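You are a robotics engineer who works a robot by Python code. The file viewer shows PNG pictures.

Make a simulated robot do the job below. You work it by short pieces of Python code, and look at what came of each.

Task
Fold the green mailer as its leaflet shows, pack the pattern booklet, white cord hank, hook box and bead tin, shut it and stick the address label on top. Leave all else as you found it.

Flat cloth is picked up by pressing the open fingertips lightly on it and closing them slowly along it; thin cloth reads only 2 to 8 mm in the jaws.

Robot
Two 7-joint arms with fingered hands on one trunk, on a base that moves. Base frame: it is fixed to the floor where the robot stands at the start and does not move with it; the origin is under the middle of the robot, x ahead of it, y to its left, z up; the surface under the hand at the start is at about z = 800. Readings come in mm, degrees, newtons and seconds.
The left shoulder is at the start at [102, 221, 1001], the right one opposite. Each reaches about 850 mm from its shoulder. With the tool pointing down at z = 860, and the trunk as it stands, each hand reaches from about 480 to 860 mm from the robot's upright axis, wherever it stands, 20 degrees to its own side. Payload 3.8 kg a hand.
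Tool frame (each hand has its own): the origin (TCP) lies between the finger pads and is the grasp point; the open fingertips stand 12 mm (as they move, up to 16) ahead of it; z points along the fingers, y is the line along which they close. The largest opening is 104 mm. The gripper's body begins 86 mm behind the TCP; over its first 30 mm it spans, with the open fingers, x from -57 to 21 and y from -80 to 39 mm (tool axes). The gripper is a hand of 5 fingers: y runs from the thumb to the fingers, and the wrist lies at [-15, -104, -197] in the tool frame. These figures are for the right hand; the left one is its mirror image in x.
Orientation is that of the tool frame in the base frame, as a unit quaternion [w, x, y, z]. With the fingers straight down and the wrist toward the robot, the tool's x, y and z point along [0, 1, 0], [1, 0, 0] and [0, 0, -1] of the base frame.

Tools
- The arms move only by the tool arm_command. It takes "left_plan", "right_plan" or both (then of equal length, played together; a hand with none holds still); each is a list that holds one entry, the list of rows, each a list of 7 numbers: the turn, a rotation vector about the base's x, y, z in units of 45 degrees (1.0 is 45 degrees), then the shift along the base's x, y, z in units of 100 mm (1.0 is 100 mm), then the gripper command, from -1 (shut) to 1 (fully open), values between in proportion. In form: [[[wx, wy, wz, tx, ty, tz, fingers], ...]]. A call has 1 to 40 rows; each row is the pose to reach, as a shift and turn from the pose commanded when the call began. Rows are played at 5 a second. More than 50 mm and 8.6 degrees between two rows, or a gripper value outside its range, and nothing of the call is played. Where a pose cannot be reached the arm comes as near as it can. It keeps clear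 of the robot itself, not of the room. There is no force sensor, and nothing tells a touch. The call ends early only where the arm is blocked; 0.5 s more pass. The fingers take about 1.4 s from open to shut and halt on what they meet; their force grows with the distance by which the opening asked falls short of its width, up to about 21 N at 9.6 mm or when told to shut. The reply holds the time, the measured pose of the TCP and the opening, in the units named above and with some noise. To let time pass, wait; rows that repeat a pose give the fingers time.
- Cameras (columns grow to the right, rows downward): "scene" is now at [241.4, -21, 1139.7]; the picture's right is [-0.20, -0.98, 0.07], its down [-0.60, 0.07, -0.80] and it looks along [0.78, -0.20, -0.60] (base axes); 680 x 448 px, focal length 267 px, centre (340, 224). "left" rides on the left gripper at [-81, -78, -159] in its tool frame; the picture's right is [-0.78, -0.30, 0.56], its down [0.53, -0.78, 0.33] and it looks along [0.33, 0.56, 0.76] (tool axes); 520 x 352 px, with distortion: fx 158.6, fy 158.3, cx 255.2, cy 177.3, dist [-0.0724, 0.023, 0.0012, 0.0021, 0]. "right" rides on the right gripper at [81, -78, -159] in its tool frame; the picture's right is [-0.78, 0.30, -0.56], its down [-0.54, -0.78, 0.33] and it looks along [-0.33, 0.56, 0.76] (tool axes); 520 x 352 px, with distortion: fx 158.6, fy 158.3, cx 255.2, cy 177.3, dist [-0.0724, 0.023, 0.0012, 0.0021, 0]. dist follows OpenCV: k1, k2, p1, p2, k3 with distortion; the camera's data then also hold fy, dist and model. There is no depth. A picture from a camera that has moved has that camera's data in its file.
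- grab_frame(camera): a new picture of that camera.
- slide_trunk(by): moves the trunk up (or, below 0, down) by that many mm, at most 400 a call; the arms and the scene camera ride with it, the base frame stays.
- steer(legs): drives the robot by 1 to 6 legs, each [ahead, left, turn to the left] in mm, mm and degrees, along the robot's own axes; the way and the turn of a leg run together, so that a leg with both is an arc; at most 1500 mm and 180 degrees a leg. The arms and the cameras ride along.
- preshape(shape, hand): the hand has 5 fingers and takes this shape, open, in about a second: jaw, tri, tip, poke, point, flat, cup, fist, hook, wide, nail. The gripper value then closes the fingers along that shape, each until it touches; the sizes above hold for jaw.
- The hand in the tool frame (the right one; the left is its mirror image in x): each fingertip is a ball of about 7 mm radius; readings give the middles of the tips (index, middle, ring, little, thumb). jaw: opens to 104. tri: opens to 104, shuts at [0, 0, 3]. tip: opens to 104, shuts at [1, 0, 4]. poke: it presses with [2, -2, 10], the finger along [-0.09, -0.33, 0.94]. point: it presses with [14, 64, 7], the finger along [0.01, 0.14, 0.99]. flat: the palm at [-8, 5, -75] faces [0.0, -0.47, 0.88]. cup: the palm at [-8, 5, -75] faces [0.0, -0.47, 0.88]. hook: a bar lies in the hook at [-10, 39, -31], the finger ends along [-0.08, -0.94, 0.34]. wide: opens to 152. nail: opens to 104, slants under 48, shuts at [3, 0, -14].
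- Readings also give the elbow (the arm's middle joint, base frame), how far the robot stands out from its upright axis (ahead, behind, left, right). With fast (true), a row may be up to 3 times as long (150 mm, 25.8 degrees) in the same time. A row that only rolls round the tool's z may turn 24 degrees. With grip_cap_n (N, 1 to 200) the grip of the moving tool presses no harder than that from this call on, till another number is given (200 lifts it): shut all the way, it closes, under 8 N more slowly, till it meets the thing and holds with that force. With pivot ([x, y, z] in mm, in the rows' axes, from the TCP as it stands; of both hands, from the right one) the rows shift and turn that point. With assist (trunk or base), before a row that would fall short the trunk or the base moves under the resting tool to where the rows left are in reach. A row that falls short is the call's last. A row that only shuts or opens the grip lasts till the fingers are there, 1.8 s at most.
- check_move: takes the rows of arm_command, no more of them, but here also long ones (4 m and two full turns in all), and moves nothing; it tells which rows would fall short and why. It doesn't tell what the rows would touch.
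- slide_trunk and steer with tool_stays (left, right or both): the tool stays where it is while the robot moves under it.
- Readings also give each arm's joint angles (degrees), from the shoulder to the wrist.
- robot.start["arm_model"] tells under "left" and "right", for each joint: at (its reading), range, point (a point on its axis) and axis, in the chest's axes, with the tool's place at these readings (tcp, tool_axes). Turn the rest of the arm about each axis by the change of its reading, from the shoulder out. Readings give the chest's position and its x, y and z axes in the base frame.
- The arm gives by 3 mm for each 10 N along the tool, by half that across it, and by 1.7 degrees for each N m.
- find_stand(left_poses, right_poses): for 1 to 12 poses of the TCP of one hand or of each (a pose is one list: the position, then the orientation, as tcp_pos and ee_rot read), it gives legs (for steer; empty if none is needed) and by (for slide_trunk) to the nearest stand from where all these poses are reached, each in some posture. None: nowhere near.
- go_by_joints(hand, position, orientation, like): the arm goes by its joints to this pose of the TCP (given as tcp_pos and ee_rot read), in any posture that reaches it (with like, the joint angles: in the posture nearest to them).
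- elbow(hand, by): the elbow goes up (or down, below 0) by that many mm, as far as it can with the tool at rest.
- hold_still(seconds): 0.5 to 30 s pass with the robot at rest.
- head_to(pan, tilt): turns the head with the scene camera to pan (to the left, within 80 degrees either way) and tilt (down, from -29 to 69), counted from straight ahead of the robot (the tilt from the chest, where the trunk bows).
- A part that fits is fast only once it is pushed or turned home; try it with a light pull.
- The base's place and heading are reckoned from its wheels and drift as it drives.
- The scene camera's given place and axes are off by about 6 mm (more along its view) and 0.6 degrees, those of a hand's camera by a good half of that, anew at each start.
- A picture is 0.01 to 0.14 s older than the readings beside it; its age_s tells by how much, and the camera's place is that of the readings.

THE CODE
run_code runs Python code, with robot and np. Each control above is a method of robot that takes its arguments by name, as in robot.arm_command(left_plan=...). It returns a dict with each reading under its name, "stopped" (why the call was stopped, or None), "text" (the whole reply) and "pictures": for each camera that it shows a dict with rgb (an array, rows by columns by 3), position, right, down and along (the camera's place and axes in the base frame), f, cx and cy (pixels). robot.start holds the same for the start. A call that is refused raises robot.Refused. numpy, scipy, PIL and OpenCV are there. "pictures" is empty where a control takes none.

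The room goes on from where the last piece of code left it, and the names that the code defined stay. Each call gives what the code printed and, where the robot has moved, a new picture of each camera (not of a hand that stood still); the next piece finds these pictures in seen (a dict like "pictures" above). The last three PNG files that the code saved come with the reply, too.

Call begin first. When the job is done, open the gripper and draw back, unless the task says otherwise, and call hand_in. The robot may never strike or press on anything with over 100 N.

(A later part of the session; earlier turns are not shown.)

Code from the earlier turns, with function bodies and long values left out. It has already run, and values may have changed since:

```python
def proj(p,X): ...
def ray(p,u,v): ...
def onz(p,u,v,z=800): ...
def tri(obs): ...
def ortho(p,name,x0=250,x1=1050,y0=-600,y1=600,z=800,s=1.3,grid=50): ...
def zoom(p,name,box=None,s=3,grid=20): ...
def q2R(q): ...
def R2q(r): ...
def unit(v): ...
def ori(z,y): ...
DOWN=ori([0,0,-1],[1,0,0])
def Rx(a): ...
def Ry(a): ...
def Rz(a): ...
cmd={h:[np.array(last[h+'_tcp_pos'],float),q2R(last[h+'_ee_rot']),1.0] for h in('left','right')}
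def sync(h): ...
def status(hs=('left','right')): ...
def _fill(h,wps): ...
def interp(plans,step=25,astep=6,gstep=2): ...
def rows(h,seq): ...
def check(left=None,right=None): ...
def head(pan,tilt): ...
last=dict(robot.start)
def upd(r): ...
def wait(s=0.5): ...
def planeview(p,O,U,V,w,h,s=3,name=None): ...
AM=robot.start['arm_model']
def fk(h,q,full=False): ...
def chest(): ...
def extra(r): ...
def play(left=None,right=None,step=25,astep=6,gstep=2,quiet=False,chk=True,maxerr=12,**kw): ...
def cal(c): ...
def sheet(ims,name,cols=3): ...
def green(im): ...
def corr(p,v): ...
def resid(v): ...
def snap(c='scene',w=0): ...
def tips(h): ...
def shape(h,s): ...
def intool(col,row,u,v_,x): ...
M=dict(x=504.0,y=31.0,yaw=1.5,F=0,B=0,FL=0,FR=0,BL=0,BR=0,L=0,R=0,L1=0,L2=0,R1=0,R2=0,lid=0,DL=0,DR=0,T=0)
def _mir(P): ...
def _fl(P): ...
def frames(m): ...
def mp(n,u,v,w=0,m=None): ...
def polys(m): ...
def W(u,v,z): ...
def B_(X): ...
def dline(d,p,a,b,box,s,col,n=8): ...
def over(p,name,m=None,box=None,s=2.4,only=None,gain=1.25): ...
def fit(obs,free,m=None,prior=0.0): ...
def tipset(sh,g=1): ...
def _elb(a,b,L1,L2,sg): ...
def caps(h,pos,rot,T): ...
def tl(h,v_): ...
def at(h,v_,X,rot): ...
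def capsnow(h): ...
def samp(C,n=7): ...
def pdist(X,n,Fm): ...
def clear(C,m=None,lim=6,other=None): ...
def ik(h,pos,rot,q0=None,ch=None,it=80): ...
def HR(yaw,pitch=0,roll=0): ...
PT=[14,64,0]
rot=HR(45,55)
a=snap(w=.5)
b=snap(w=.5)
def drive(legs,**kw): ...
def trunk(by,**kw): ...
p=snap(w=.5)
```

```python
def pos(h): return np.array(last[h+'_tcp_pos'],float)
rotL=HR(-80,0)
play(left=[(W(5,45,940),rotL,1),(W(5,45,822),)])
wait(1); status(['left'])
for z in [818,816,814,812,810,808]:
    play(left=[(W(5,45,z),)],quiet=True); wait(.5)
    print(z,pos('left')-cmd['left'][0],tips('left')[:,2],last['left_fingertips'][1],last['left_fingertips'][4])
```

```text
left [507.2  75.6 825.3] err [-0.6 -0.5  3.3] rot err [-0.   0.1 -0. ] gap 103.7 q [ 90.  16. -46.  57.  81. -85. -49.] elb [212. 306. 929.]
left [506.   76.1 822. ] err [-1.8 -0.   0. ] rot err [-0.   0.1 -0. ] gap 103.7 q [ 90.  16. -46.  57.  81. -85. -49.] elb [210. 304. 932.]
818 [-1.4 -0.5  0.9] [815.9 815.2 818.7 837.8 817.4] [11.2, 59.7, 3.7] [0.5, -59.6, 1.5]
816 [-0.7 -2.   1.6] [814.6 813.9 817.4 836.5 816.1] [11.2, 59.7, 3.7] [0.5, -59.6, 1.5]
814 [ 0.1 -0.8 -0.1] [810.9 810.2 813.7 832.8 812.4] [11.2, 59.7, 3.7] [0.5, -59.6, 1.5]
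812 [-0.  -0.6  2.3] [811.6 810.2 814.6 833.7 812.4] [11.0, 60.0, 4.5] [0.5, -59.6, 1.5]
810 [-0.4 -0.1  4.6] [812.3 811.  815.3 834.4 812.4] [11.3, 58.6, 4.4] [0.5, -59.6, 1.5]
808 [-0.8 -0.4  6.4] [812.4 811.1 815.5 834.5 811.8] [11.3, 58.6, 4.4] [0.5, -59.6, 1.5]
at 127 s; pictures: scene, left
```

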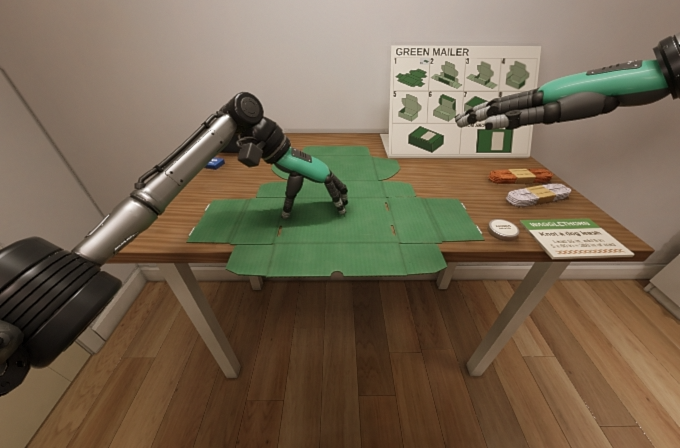

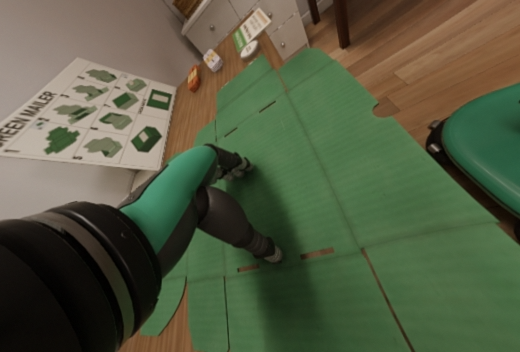

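```python
play(left=[(W(5,45,811),)])
shape('right','point')
def arcF(th,r=55,v=-30,off=8.5):
    t=np.radians(th); return W(-76.3-r*np.cos(t)-off*np.sin(t),v,801+r*np.sin(t)-off*np.cos(t))
rotR=HR(35,55)
def RP(X,rot=None): 
    rot=rot or rotR; return (at('right',PT,X,rot),rot)
for th in(0,20,45,70,90,120,135):
    print(th,clear(caps('right',*RP(arcF(th)),tipset('point')),dict(M,F=th),other=capsnow('left')))
play(right=[RP([330,-110,900],HR(40,40)),RP([305,-45,830]),RP([305,-45,775]),RP(arcF(0)-[0,0,18])])
print(tips('right')[0])
play(right=[RP(arcF(t)) for t in range(0,46,5)],step=8)
p=snap(w=.5); over(p,'a.png',dict(M,F=45),box=(140,100,540,360),s=4)
```

```text
left [508.   75.4 813.4] err [ 0.2 -0.7  2.4] rot err [-0.7 -0.2 -0. ] gap 103.8 q [ 89.  16. -46.  57.  81. -84. -50.] elb [210. 304. 925.]
right point 0.0 [[13.0, 64.5, 0.5], [-8.4, -7.2, -55.0], [-24.8, -9.7, -59.2], [-39.2, -11.0, -59.6], [18.4, 33.5, -26.6]]
0 {'F': ('index2', -7.1), 'FR': ('little1', -0.8)}
20 {'F': ('index2', -3.2)}
45 {'F': ('index2', 0.4)}
70 {'F': ('index2', 0.4)}
90 {'F': ('index2', 0.4)}
120 {'F': ('index2', 0.4)}
135 {'F': ('ring1', -0.1), 'FR': ('little1', 2.5), 'table': ('thumb1', 0.1)}
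CHECK (19 rows): right hand would fall short: row 8, 9, 10, 11 (row 8: joint 4 at its end (1 is at the shoulder); short by 22.0 mm and 3.0 degrees; another posture of the arm reaches the last pose; with assist the robot looks for a place from which the rows are in reach)
right fingertips at the last pose, as now bent (base frame): [[373.0, -3.0, 774.0], [315.0, -71.0, 748.0], [320.0, -87.0, 747.0], [327.0, -98.0, 747.0], [338.0, -22.0, 765.0]]
Traceback (most recent call last):
  File "code19", line 11, in <module>
    play(right=[RP([330,-110,900],HR(40,40)),RP([305,-45,830]),RP([305,-45,775]),RP(arcF(0)-[0,0,18])])
    ~~~~^^^^^^^^^^^^^^^^^^^^^^^^^^^^^^^^^^^^^^^^^^^^^^^^^^^^^^^^^^^^^^^^^^^^^^^^^^^^^^^^^^^^^^^^^^^^^^^
  File "code9", line 9, in play
    print('CHECK (%d rows):'%len(idx),t); raise RuntimeError('not in reach, nothing moved')
                                          ^^^^^^^^^^^^^^^^^^^^^^^^^^^^^^^^^^^^^^^^^^^^^^^^^
RuntimeError: not in reach, nothing moved
at 129 s; pictures: scene
```

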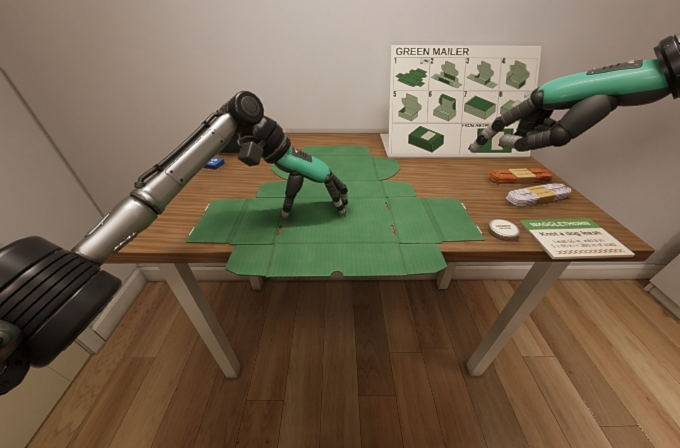

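```python
def audit(h,wps,sh,m=None,other=True,lim=6,step=12):
    seq=interp({h:wps},step,5)[h]; oc=capsnow('left' if h=='right' else 'right') if other else None; worst={}
    for k,(P,r_,g) in enumerate(seq):
        for n,val in clear(caps(h,P,r_,tipset(sh,g)),m,lim,oc).items():
            if n not in worst or val[-1]<worst[n][0][-1]: worst[n]=(val,k)
    print('audit',len(seq),worst)
def rotF(th): return HR(np.interp(th,[0,130],[42,30]),np.interp(th,[0,30,130],[66,60,35]))
w=[RP([370,-90,900],HR(48,40)),RP([325,0,830],HR(48,62)),RP([320,0,778],rotF(0)),RP(arcF(0,v=-20)-[0,0,18],rotF(0))]
audit('right',w,'point')
for th in(0,20,45,70,90,120,135):
    print(th,clear(caps('right',*RP(arcF(th,v=-20),rotF(th)),tipset('point')),dict(M,F=th),other=capsnow('left')))
check(right=w+[RP(arcF(t,v=-20),rotF(t)) for t in range(0,136,15)]);
```

```text
audit 35 {}
0 {'F': ('index1', -7.5), 'FR': ('little1', 4.9)}
20 {'F': ('index1', -0.8)}
45 {'F': ('index2', 0.4)}
70 {'F': ('index2', 0.4)}
90 {'F': ('index2', 0.4)}
120 {'F': ('index2', 0.4)}
135 {'F': ('index2', 0.4)}
right hand would fall short: row 12 (row 12: joint 5 at its end (1 is at the shoulder); short by 8.0 mm and 2.0 degrees; another posture of the arm reaches the last pose; with assist the robot looks for a place from which the rows are in reach)
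right fingertips at the last pose, as now bent (base frame): [[460.0, 9.0, 846.0], [394.0, -55.0, 850.0], [398.0, -71.0, 851.0], [403.0, -83.0, 852.0], [423.0, -7.0, 850.0]]
at 129 s; pictures: scene
```

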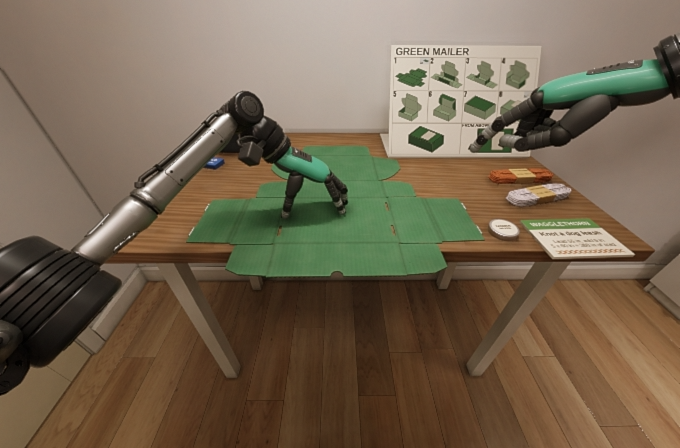

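```python
def rotF(th): return HR(np.interp(th,[0,130],[35,15]),np.interp(th,[0,30,130],[64,55,28]))
w=[RP([380,-90,900],HR(42,35)),RP([328,0,830],HR(40,58)),RP([322,0,778],rotF(0)),RP(arcF(0,v=-20)-[0,0,18],rotF(0))]
audit('right',w,'point')
play(right=w); print(tips('right')[0])
play(right=[RP(arcF(t,v=-20),rotF(t)) for t in range(0,51,5)],step=8)
p=snap(w=.5); over(p,'a.png',dict(M,F=50),box=(140,100,540,360),s=4)
```

```text
audit 35 {}
CHECK (19 rows): right hand would fall short: row 16, 17, 18, 19 (row 16: joint 1, 2 at its end (1 is at the shoulder); short by 5.0 mm and 1.0 degrees; another posture of the arm reaches the last pose; with assist the robot looks for a place from which the rows are in reach)
right fingertips at the last pose, as now bent (base frame): [[373.0, 7.0, 774.0], [319.0, -58.0, 734.0], [324.0, -73.0, 734.0], [331.0, -85.0, 733.0], [339.0, -11.0, 759.0]]
Traceback (most recent call last):
  File "code21", line 5, in <module>
    play(right=w); print(tips('right')[0])
    ~~~~^^^^^^^^^
  File "code9", line 9, in play
    print('CHECK (%d rows):'%len(idx),t); raise RuntimeError('not in reach, nothing moved')
                                          ^^^^^^^^^^^^^^^^^^^^^^^^^^^^^^^^^^^^^^^^^^^^^^^^^
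RuntimeError: not in reach, nothing moved
at 129 s; pictures: scene
```

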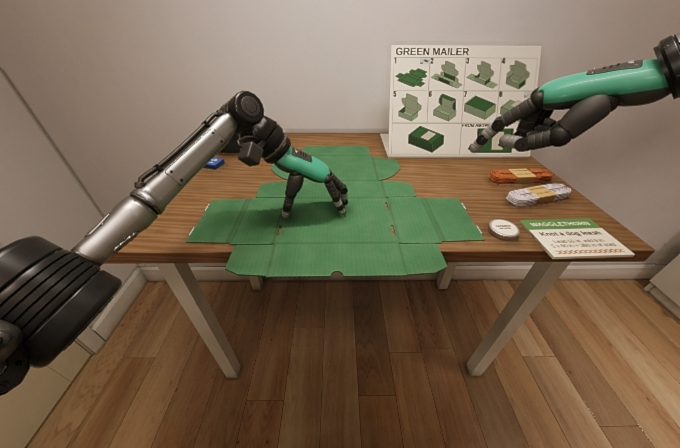

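```python
def margin(h,q):
    lo,hi=np.array(AM[h]['range']).T; return np.minimum(q-lo,hi-q).min()
def iks(h,P,rot,n=25,ch=None,seed=0):
    rng=np.random.default_rng(seed); lo,hi=np.array(AM[h]['range']).T; out=[]
    for i in range(n):
        q,e,el=ik(h,P,rot,lo+(hi-lo)*(.15+.7*rng.random(7)),ch)
        if e<1: out.append((margin(h,q),q,el))
    return sorted(out,key=lambda a:-a[0])
P_,r_=w[-1]
for mg,q,el in iks('right',P_,r_)[:12]: print(round(mg),q.round(),el.round())
print()
P_,r_=w[0]
for mg,q,el in iks('right',P_,r_)[:12]: print(round(mg),q.round(),el.round())
```

```text
30 [ 46.  55. -74. 114. -94. -40. 138.] [  24. -419.  836.]
30 [  0.  11. -12. 114. -61.  21.  70.] [-134. -244.  720.]
30 [ 63.  56. -94. 114.  93.  49. -42.] [  60. -422.  867.]
30 [ 22.  46. -46. 114.  68.  24. -35.] [ -38. -391.  786.]
30 [ 15.  41. -38. 114.  56.  19. -27.] [ -60. -373.  769.]
30 [  4.  22. -20. 114. -29.  13.  44.] [-115. -296.  731.]
26 [  21.   45.  -45.  114. -114.  -24.  146.] [ -41. -389.  783.]
16 [  -2.   -7.   -2.  114.   97.  -36. -100.] [-145. -160.  721.]
11 [  99.   45. -136.  114.  108.   71.  -37.] [ 144. -389.  943.]
8 [ 101.   43. -139.  114.  -70.  -73.  143.] [ 152. -382.  951.]
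3 [ -2. -20.   5. 114.  88. -48. -99.] [-138.  -98.  735.]
2 [ -2. -21.   5. 114. -93.  49.  81.] [-137.  -94.  736.]

10 [  25.   14.   13.  134. -121.   79.  155.] [ -12. -271.  725.]
10 [ -4.  90.  15. 134.  73. -13.  12.] [ -40. -488. 1001.]
10 [ 17.  55.   5. 134.  73. -43.  -7.] [ -47. -438.  838.]
10 [ 28.   1.  17. 134.  54. -88. -31.] [   5. -211.  719.]
10 [ 16.  57.   5. 134.  73. -42.  -7.] [ -47. -443.  846.]
10 [  9. 100.  -1. 134.  51.  -5.  40.] [ -32. -484. 1047.]
10 [ 96.  90. -85. 134.  73. -13.  12.] [ -40. -488.  999.]
10 [ 23.  22.  11. 134.  63. -72. -21.] [ -23. -311.  737.]
10 [ 20.  36.   8. 134.  68. -60. -15.] [ -36. -372.  771.]
6 [   8.   92.    2.  134. -108.   11. -166.] [ -39. -488. 1007.]
4 [  19.   43.    7.  134. -110.   54.  168.] [ -41. -397.  791.]
4 [ -10.   90.   21.  134. -107.   13. -168.] [ -40. -488. 1000.]
at 129 s; pictures: none, as the robot has not moved
```

```python
def elbow(h,by):
    r=upd(robot.elbow(hand=h,by=by)); print(r['stopped'],extra(r)); status([h])
elbow('right',-150)
play(right=w); print(tips('right')[0])
play(right=[RP(arcF(t,v=-20),rotF(t)) for t in range(0,51,5)],step=8)
p=snap(w=.5); over(p,'a.png',dict(M,F=50),box=(140,100,540,360),s=4)
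```

```text
None ['right hand out of reach, approached as far as the arm can: row 1']
right [ 388.9 -224.1  981.1] err [-2.1 -0.3  2.2] rot err [ 0.  -0.3 -0. ] gap 96.1 q [-57. 106. 101. 103. 114. -67. -19.] elb [  37. -467. 1028.]
right [357.6 -18.  715.3] err [-0.7  2.  -1.7] rot err [-0.   0.2 -0.1] gap 96.1 q [  8.  32. -27. 116.  23.  12.  -1.] elb [ -90. -336.  741.]
[372.4   9.3 771.1]
right [353.6 -22.3 789. ] err [-2.4  1.3  0.1] rot err [ 0.1 -0.1 -0.2] gap 96.1 q [  5.  15. -17. 136.  14. -31.  -2.] elb [-108. -263.  713.]
at 140 s; pictures: scene, right, left, a.png
```

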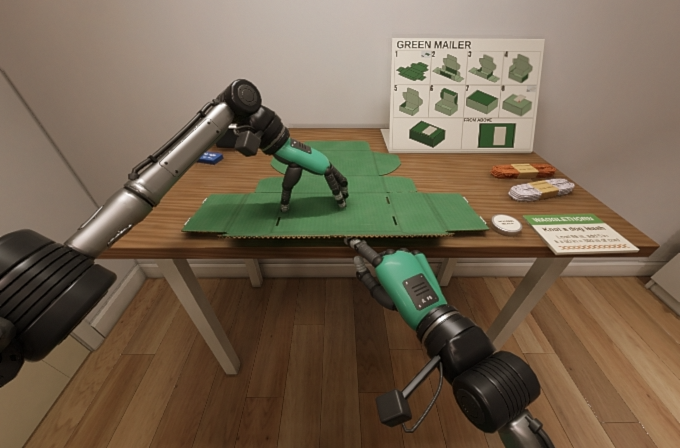

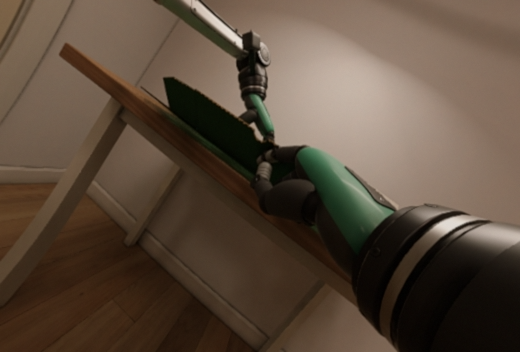

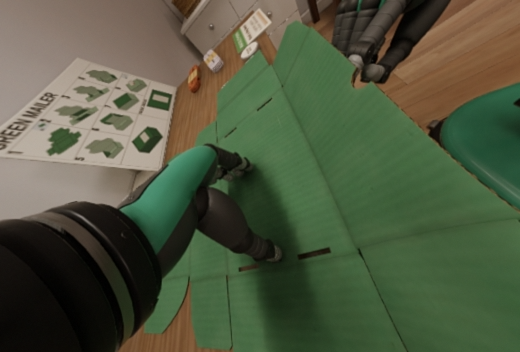

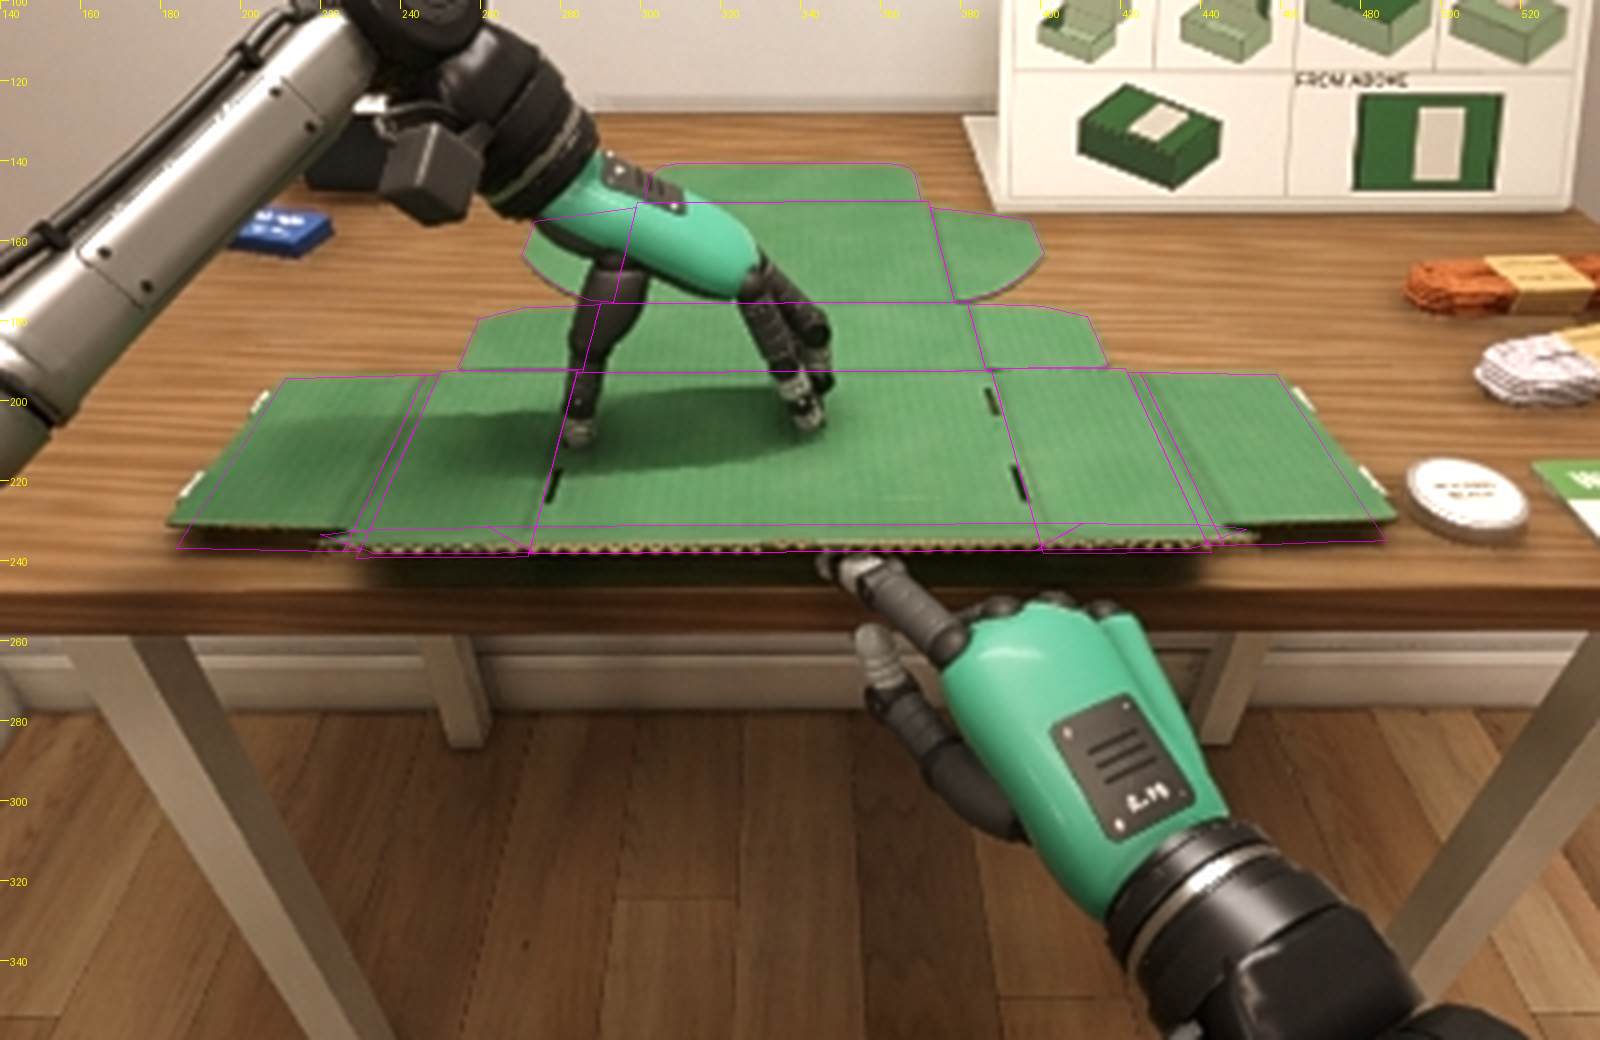

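```python
wait(.5); status(); print(tips('left'),last['chest position'],last['chest axes'],last['trunk travel left (down, up)'])
pl=snap('left'); over(pl,'a.png',dict(M,F=40),s=3)
```

```text
left [508.3  75.8 818.4] err [ 0.5 -0.3  7.4] rot err [-0.7 -0.4 -0. ] gap 95.0 q [ 91.  16. -46.  58.  81. -85. -49.] elb [216. 307. 924.]
right [354.8 -23.9 789.7] err [-1.2 -0.3  0.8] rot err [-0.1  0.  -0.1] gap 0.0 q [  5.  15. -18. 136.  14. -31.  -2.] elb [-109. -262.  712.]
[[511.7  17.3 816.1]
 [529.2  19.7 815.5]
 [546.2  22.  819.2]
 [560.2  27.6 838.3]
 [496.9 133.4 817.3]] [-102.6, 25.4, 1008.3] [[0.9432, -0.0029, -0.3322], [0.003, 1.0, 0.0], [0.3322, -0.001, 0.9432]] [-95.0, 361.0]
at 144 s; pictures: scene, a.png
```

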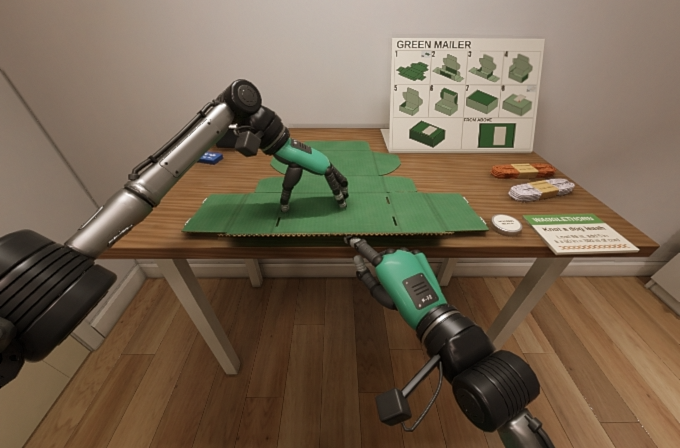

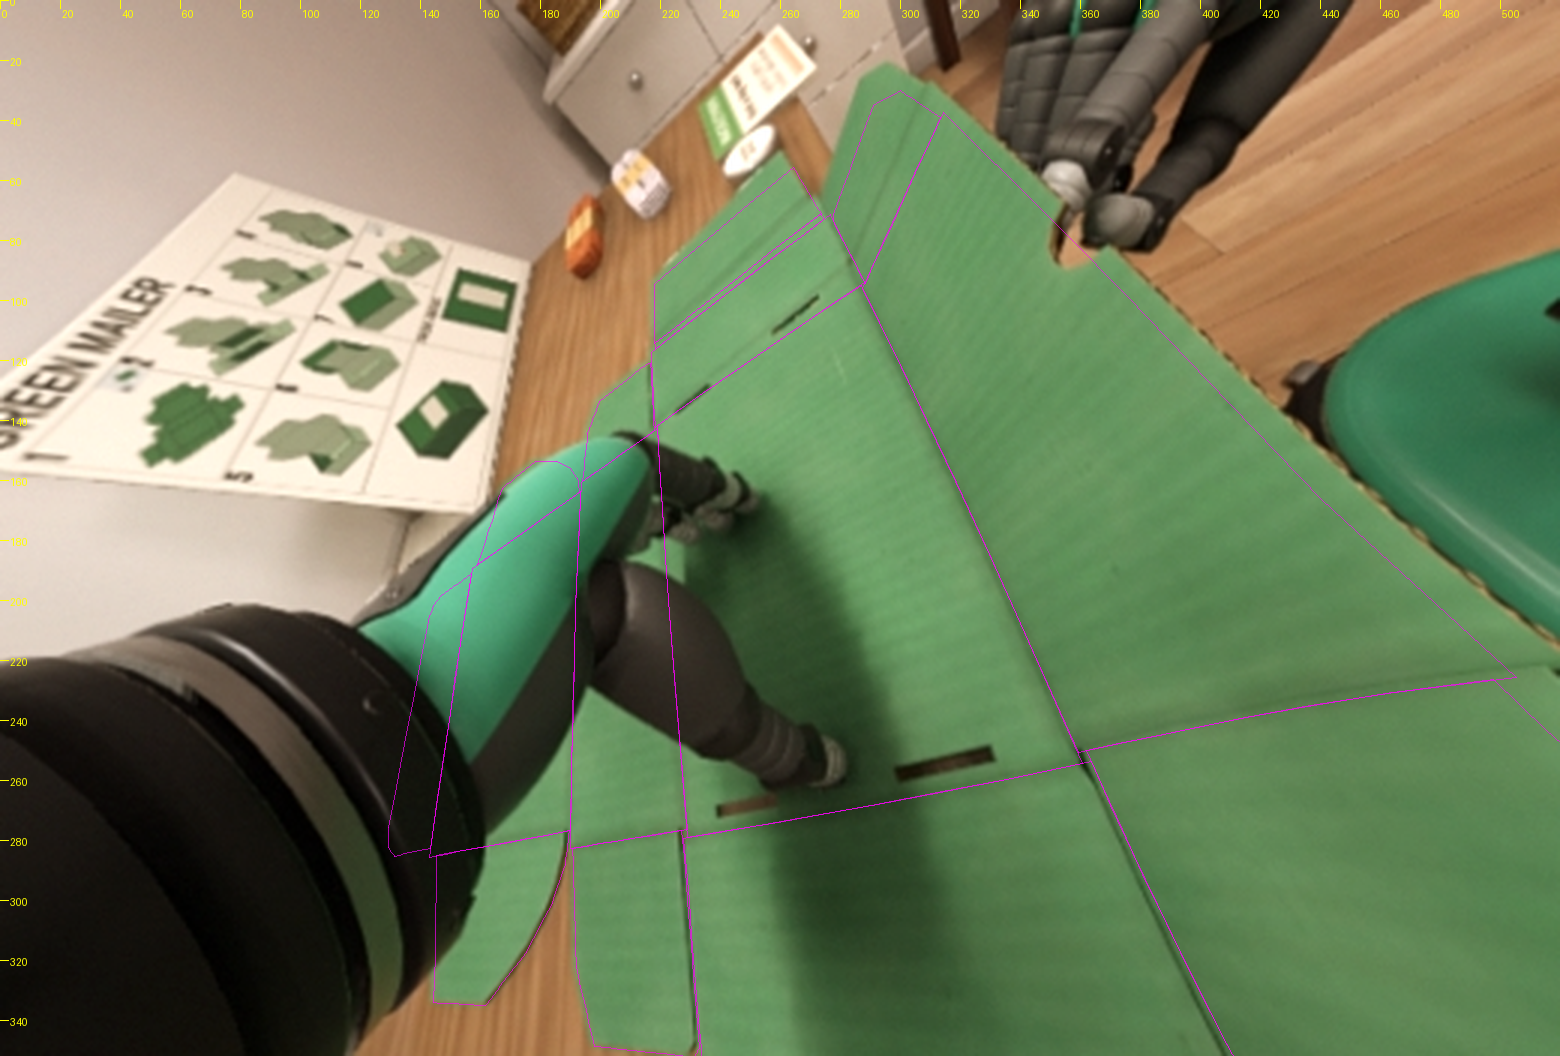

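```python
print(last['right_fingertips'][0],tips('right')[0],arcF(50,v=-20))
for dz in (2,2,2):
    play(left=[(cmd['left'][0]-[0,0,dz],)],quiet=True,maxerr=15); wait(.5); print(cmd['left'][0],pos('left'),pos('right')-cmd['right'][0],last['right_fingertips'][0],last['chest position'])
p=snap(); over(p,'a.png',dict(M,F=50),box=(140,100,540,360),s=4)
```

```text
[14.2, 62.0, 0.9] [384.7   7.5 836.3] [386.4   7.9 837.7]
[507.8  76.1 809. ] [508.2  73.9 817.9] [-1.1 -0.5  0.5] [13.9, 63.4, -0.3] [-102.7, 25.3, 1008.3]
[507.8  76.1 807. ] [507.3  75.  815. ] [-1.4 -0.4  0.6] [13.4, 62.1, 0.6] [-103.0, 25.3, 1008.3]
[507.8  76.1 805. ] [508.3  73.7 814.2] [-1.5 -0.3  0.8] [13.7, 62.8, 0.4] [-103.0, 25.5, 1008.3]
at 152 s; pictures: scene, right, left, a.png
```

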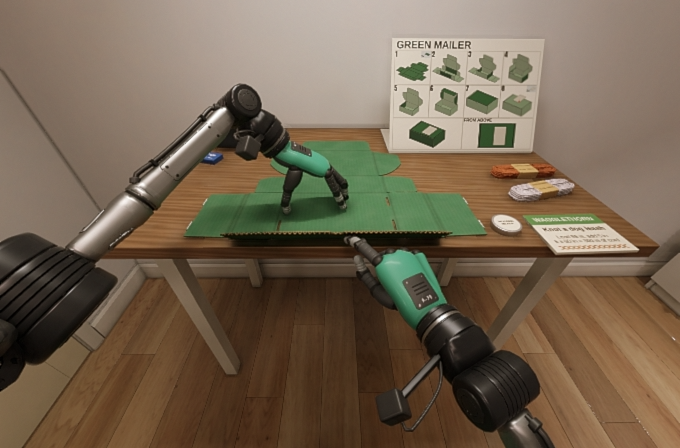

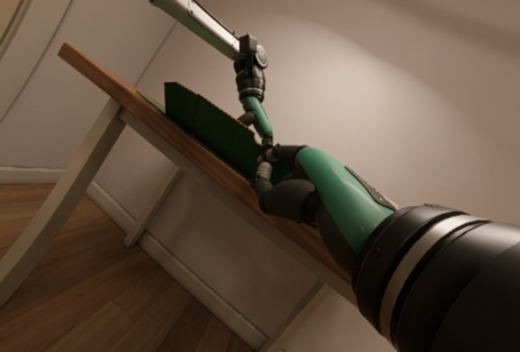

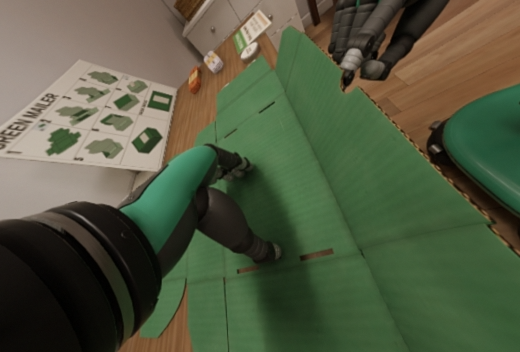

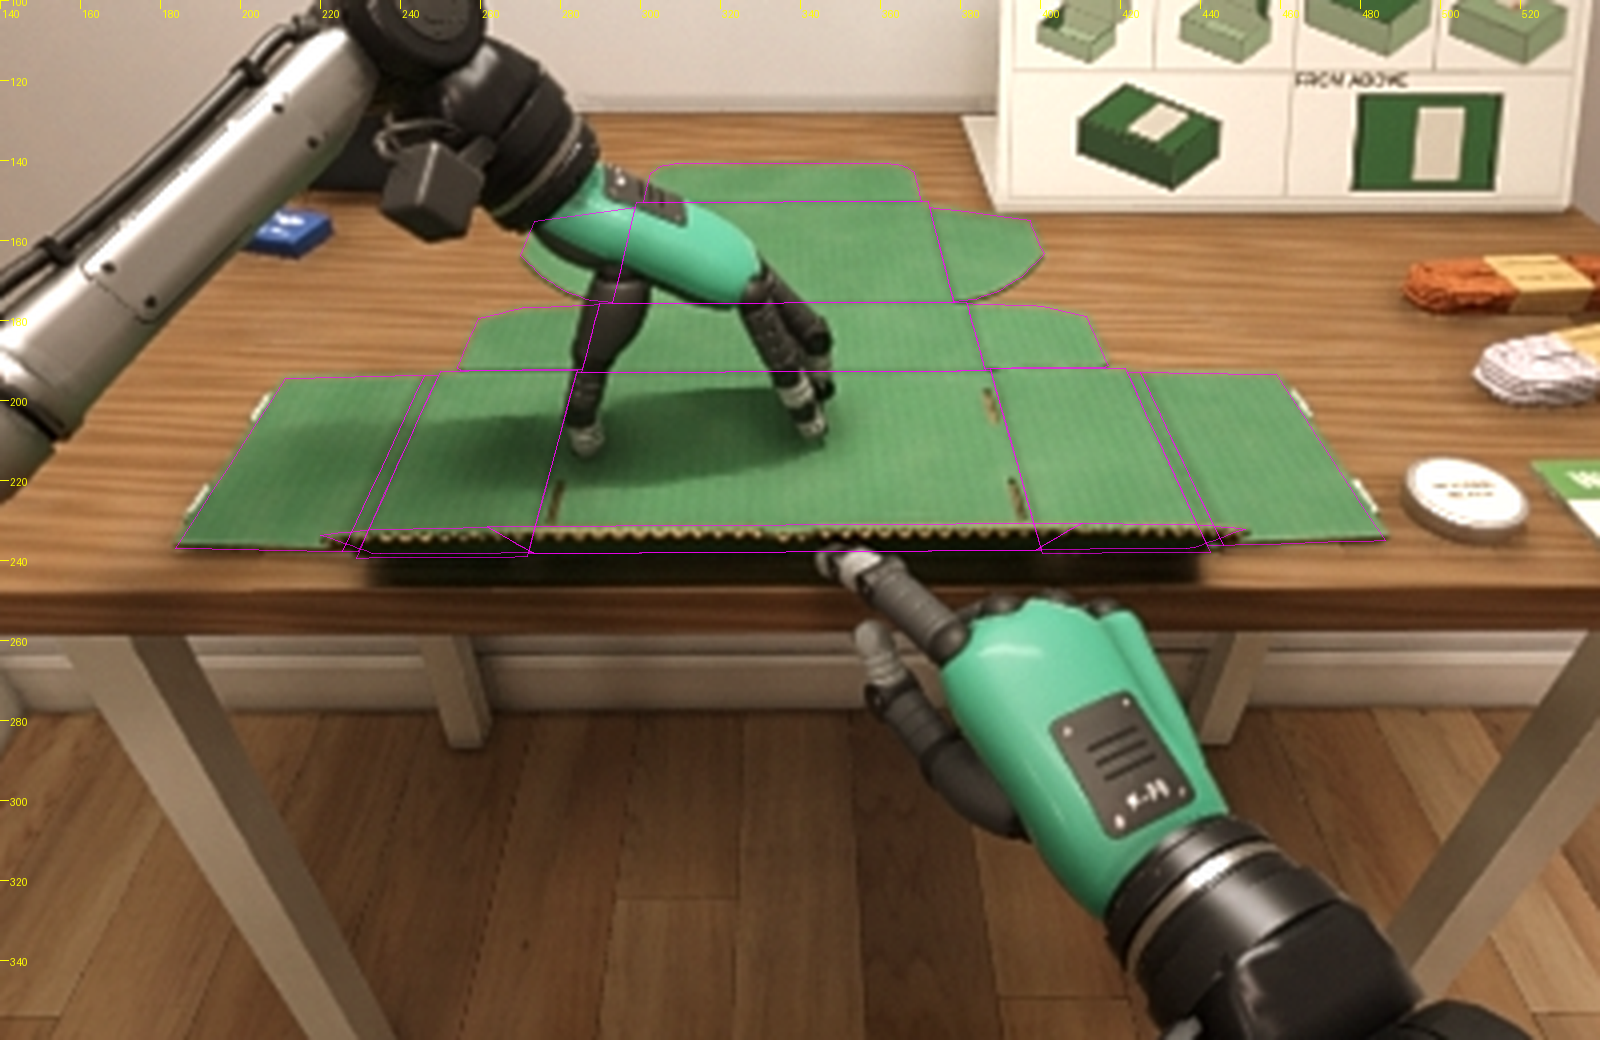

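```python
ZB=801.5
cmd['left'][0]=cmd['left'][0]+[0,-1.5,7.5]
play(left=[(cmd['left'][0]-[0,0,1.5],)],quiet=True)
HOLD=[(None,)]
play(left=HOLD,right=[RP(arcF(t,v=-20),rotF(t)) for t in range(55,96,5)],step=8)
p1=snap(w=.5); l1=snap('left')
play(left=HOLD,right=[RP(arcF(95,v=-20)+[-25,0,0],rotF(95)),RP(arcF(95,v=-20)+[-65,0,-12],rotF(70))],step=8)
p2=snap(w=1); l2=snap('left')
over(l1,'a.png',dict(M,F=95),s=2.6); over(l2,'b.png',dict(M,F=70),s=2.6)
```

```text
left [508.4  74.4 812.3] err [ 0.6 -0.2  1.3] rot err [-1.3 -0.7  0.2] gap 91.9 q [ 90.  17. -46.  58.  81. -84. -49.] elb [210. 310. 918.]
right [377.7 -22.8 818.3] err [-4.1 -0.9  0.7] rot err [-0.2 -0.4  0.1] gap 96.0 q [ 22.  13. -23. 136.   1. -59.  12.] elb [ -26. -247.  710.]
CHECK (9 rows): right hand would fall short: row 9 (row 9: joint 4 at its end (1 is at the shoulder); short by 9.0 mm and 2.0 degrees; the last pose is in reach with the trunk moved by 50.0 mm; with assist the robot looks for a place from which the rows are in reach)
left fingertips at the last pose, as now bent (base frame): [[513.0, 17.0, 802.0], [529.0, 19.0, 801.0], [546.0, 21.0, 805.0], [561.0, 27.0, 824.0], [498.0, 130.0, 803.0]]
right fingertips at the last pose, as now bent (base frame): [[358.0, 8.0, 844.0], [285.0, -49.0, 836.0], [286.0, -67.0, 838.0], [288.0, -79.0, 841.0], [317.0, -5.0, 840.0]]
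Traceback (most recent call last):
  File "code26", line 8, in <module>
    play(left=HOLD,right=[RP(arcF(95,v=-20)+[-25,0,0],rotF(95)),RP(arcF(95,v=-20)+[-65,0,-12],rotF(70))],step=8)
    ~~~~^^^^^^^^^^^^^^^^^^^^^^^^^^^^^^^^^^^^^^^^^^^^^^^^^^^^^^^^^^^^^^^^^^^^^^^^^^^^^^^^^^^^^^^^^^^^^^^^^^^^^^^^
  File "code9", line 9, in play
    print('CHECK (%d rows):'%len(idx),t); raise RuntimeError('not in reach, nothing moved')
                                          ^^^^^^^^^^^^^^^^^^^^^^^^^^^^^^^^^^^^^^^^^^^^^^^^^
RuntimeError: not in reach, nothing moved
at 160 s; pictures: scene, right
```

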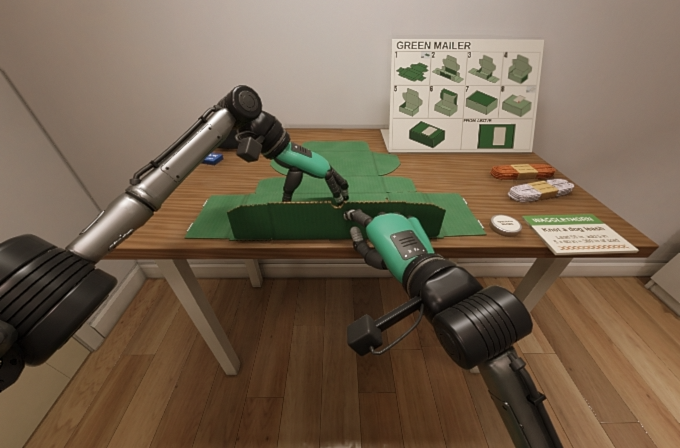

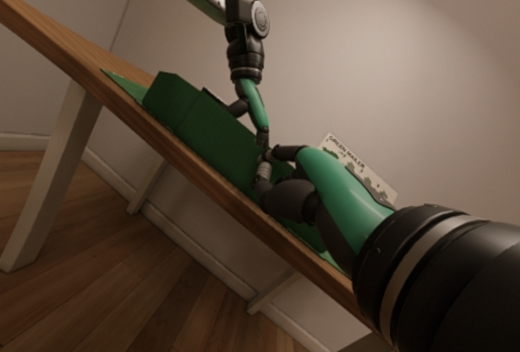

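```python
import re,ast
def truecmd(h):
    t=robot.check_move(**{h+'_plan':[[[0,0,0,0,0,0,cmd[h][2]]]]})['text']
    T=np.array(ast.literal_eval(re.search(h+r' fingertips at the last pose.*?: (\[\[.*\]\])',t).group(1)))
    return (T-cmd[h][1].apply(np.array(last[h+'_fingertips']))).mean(0)
wait(.5)
for h in('left','right'): print(h,truecmd(h),cmd[h][0],pos(h))
print(last['right_fingertips'][0],tips('right')[0],last['left_fingertips'])
play(left=HOLD,right=[RP(arcF(95,v=-20)+[-25,0,0],rotF(95)),RP(arcF(95,v=-20)+[-55,10,-25],rotF(50))],step=8)
p2=snap(w=1); l2=snap('left'); status()
over(l1,'a.png',dict(M,F=95),s=2.6); over(l2,'b.png',dict(M,F=70),s=2.6)
```

```text
left [508.9  75.1 805. ] [507.8  74.6 811. ] [508.   73.4 813.4]
right [380.9 -22.3 817.1] [381.8 -21.9 817.6] [378.8 -23.2 818.7]
[14.1, 62.1, 0.3] [420.    7.2 856.5] [[-6.8, 58.2, 3.0], [10.5, 58.3, 4.3], [28.0, 59.6, 0.1], [42.9, 56.7, -19.0], [-1.8, -55.8, 0.5]]
left [507.9  73.4 813.4] err [ 0.1 -1.2  2.4] rot err [-1.3 -0.8  0.3] gap 92.7 q [ 90.  17. -46.  58.  82. -84. -49.] elb [214. 309. 920.]
right [339.2 -12.4 783.6] err [0.1 0.2 0.8] rot err [-0.  -0.2 -0. ] gap 0.1 q [  4.  21. -22. 138.   1. -28.  12.] elb [-111. -291.  721.]
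left [507.9  73.3 813.1] err [ 0.1 -1.3  2.1] rot err [-1.1 -0.6  0.3] gap 92.3 q [ 90.  17. -46.  58.  81. -84. -49.] elb [214. 309. 920.]
right [336.2 -12.8 783.6] err [-2.9 -0.2  0.8] rot err [-0.  -0.2 -0. ] gap 0.1 q [  4.  21. -22. 138.   1. -28.  12.] elb [-108. -292.  722.]
at 169 s; pictures: scene, right, a.png, b.png
```

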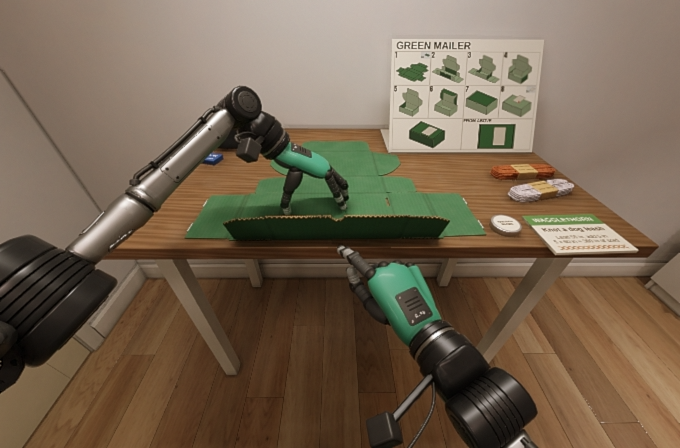

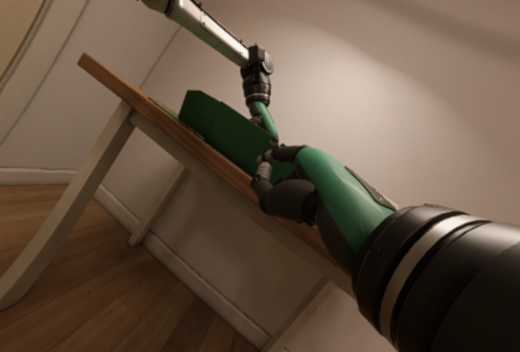

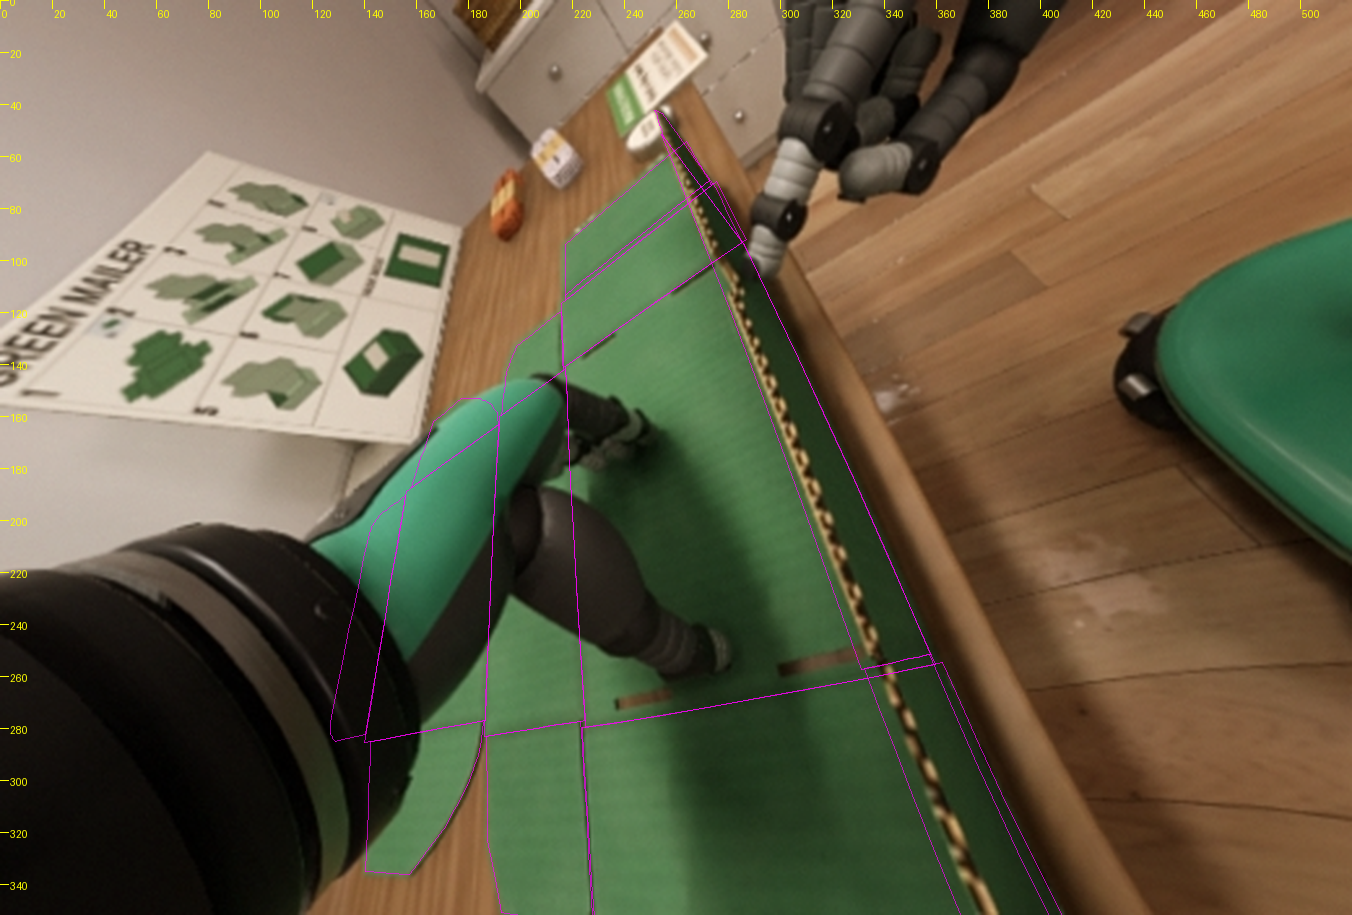

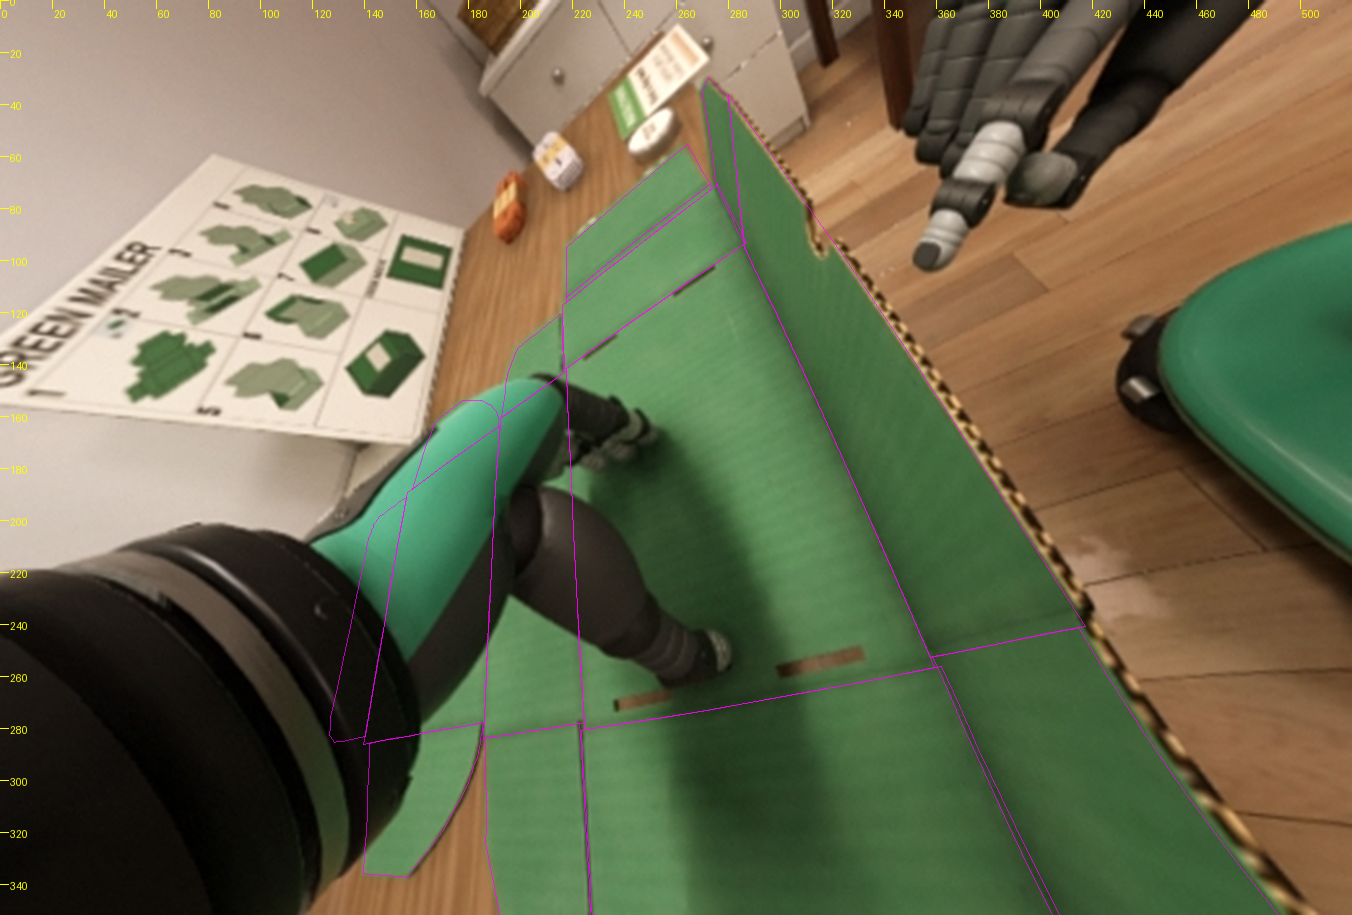

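```python
cmd['left'][0]=truecmd('left'); cmd['right'][0]=truecmd('right')
play(left=[(cmd['left'][0]+[0,0,2],)],quiet=True)
play(left=HOLD,right=[RP(arcF(t,v=-20),rotF(t)) for t in list(range(65,116,5))],step=8)
l1=snap('left',w=.5)
play(left=HOLD,right=[RP(arcF(t,v=-20),rotF(t)) for t in (105,95,85,75,65)],step=8)
l2=snap('left',w=1)
over(l1,'a.png',dict(M,F=113),s=2.6); over(l2,'b.png',dict(M,F=88),s=2.6)
```

```text
left [507.6  73.4 813.6] err [-1.  -1.7  6.8] rot err [-1.5 -0.7  0.1] gap 92.0 q [ 90.  17. -46.  58.  82. -84. -49.] elb [216. 309. 919.]
right [393.  -19.5 821.7] err [-3.2  0.6  1.2] rot err [ 0.2 -0.6  0.3] gap 95.9 q [ 31.  13. -26. 133.   0. -69.  18.] elb [  22. -253.  719.]
left [507.8  73.5 813.5] err [-0.8 -1.6  6.7] rot err [-1.2 -0.6  0.2] gap 92.1 q [ 90.  17. -46.  58.  82. -84. -49.] elb [216. 309. 919.]
right [362.1 -22.7 801.1] err [-0.5  0.7 -0.5] rot err [-0.2  0.1  0. ] gap 0.0 q [ 14.  23. -23. 137.   2. -40.  18.] elb [ -64. -302.  723.]
at 183 s; pictures: scene, right, a.png, b.png
```

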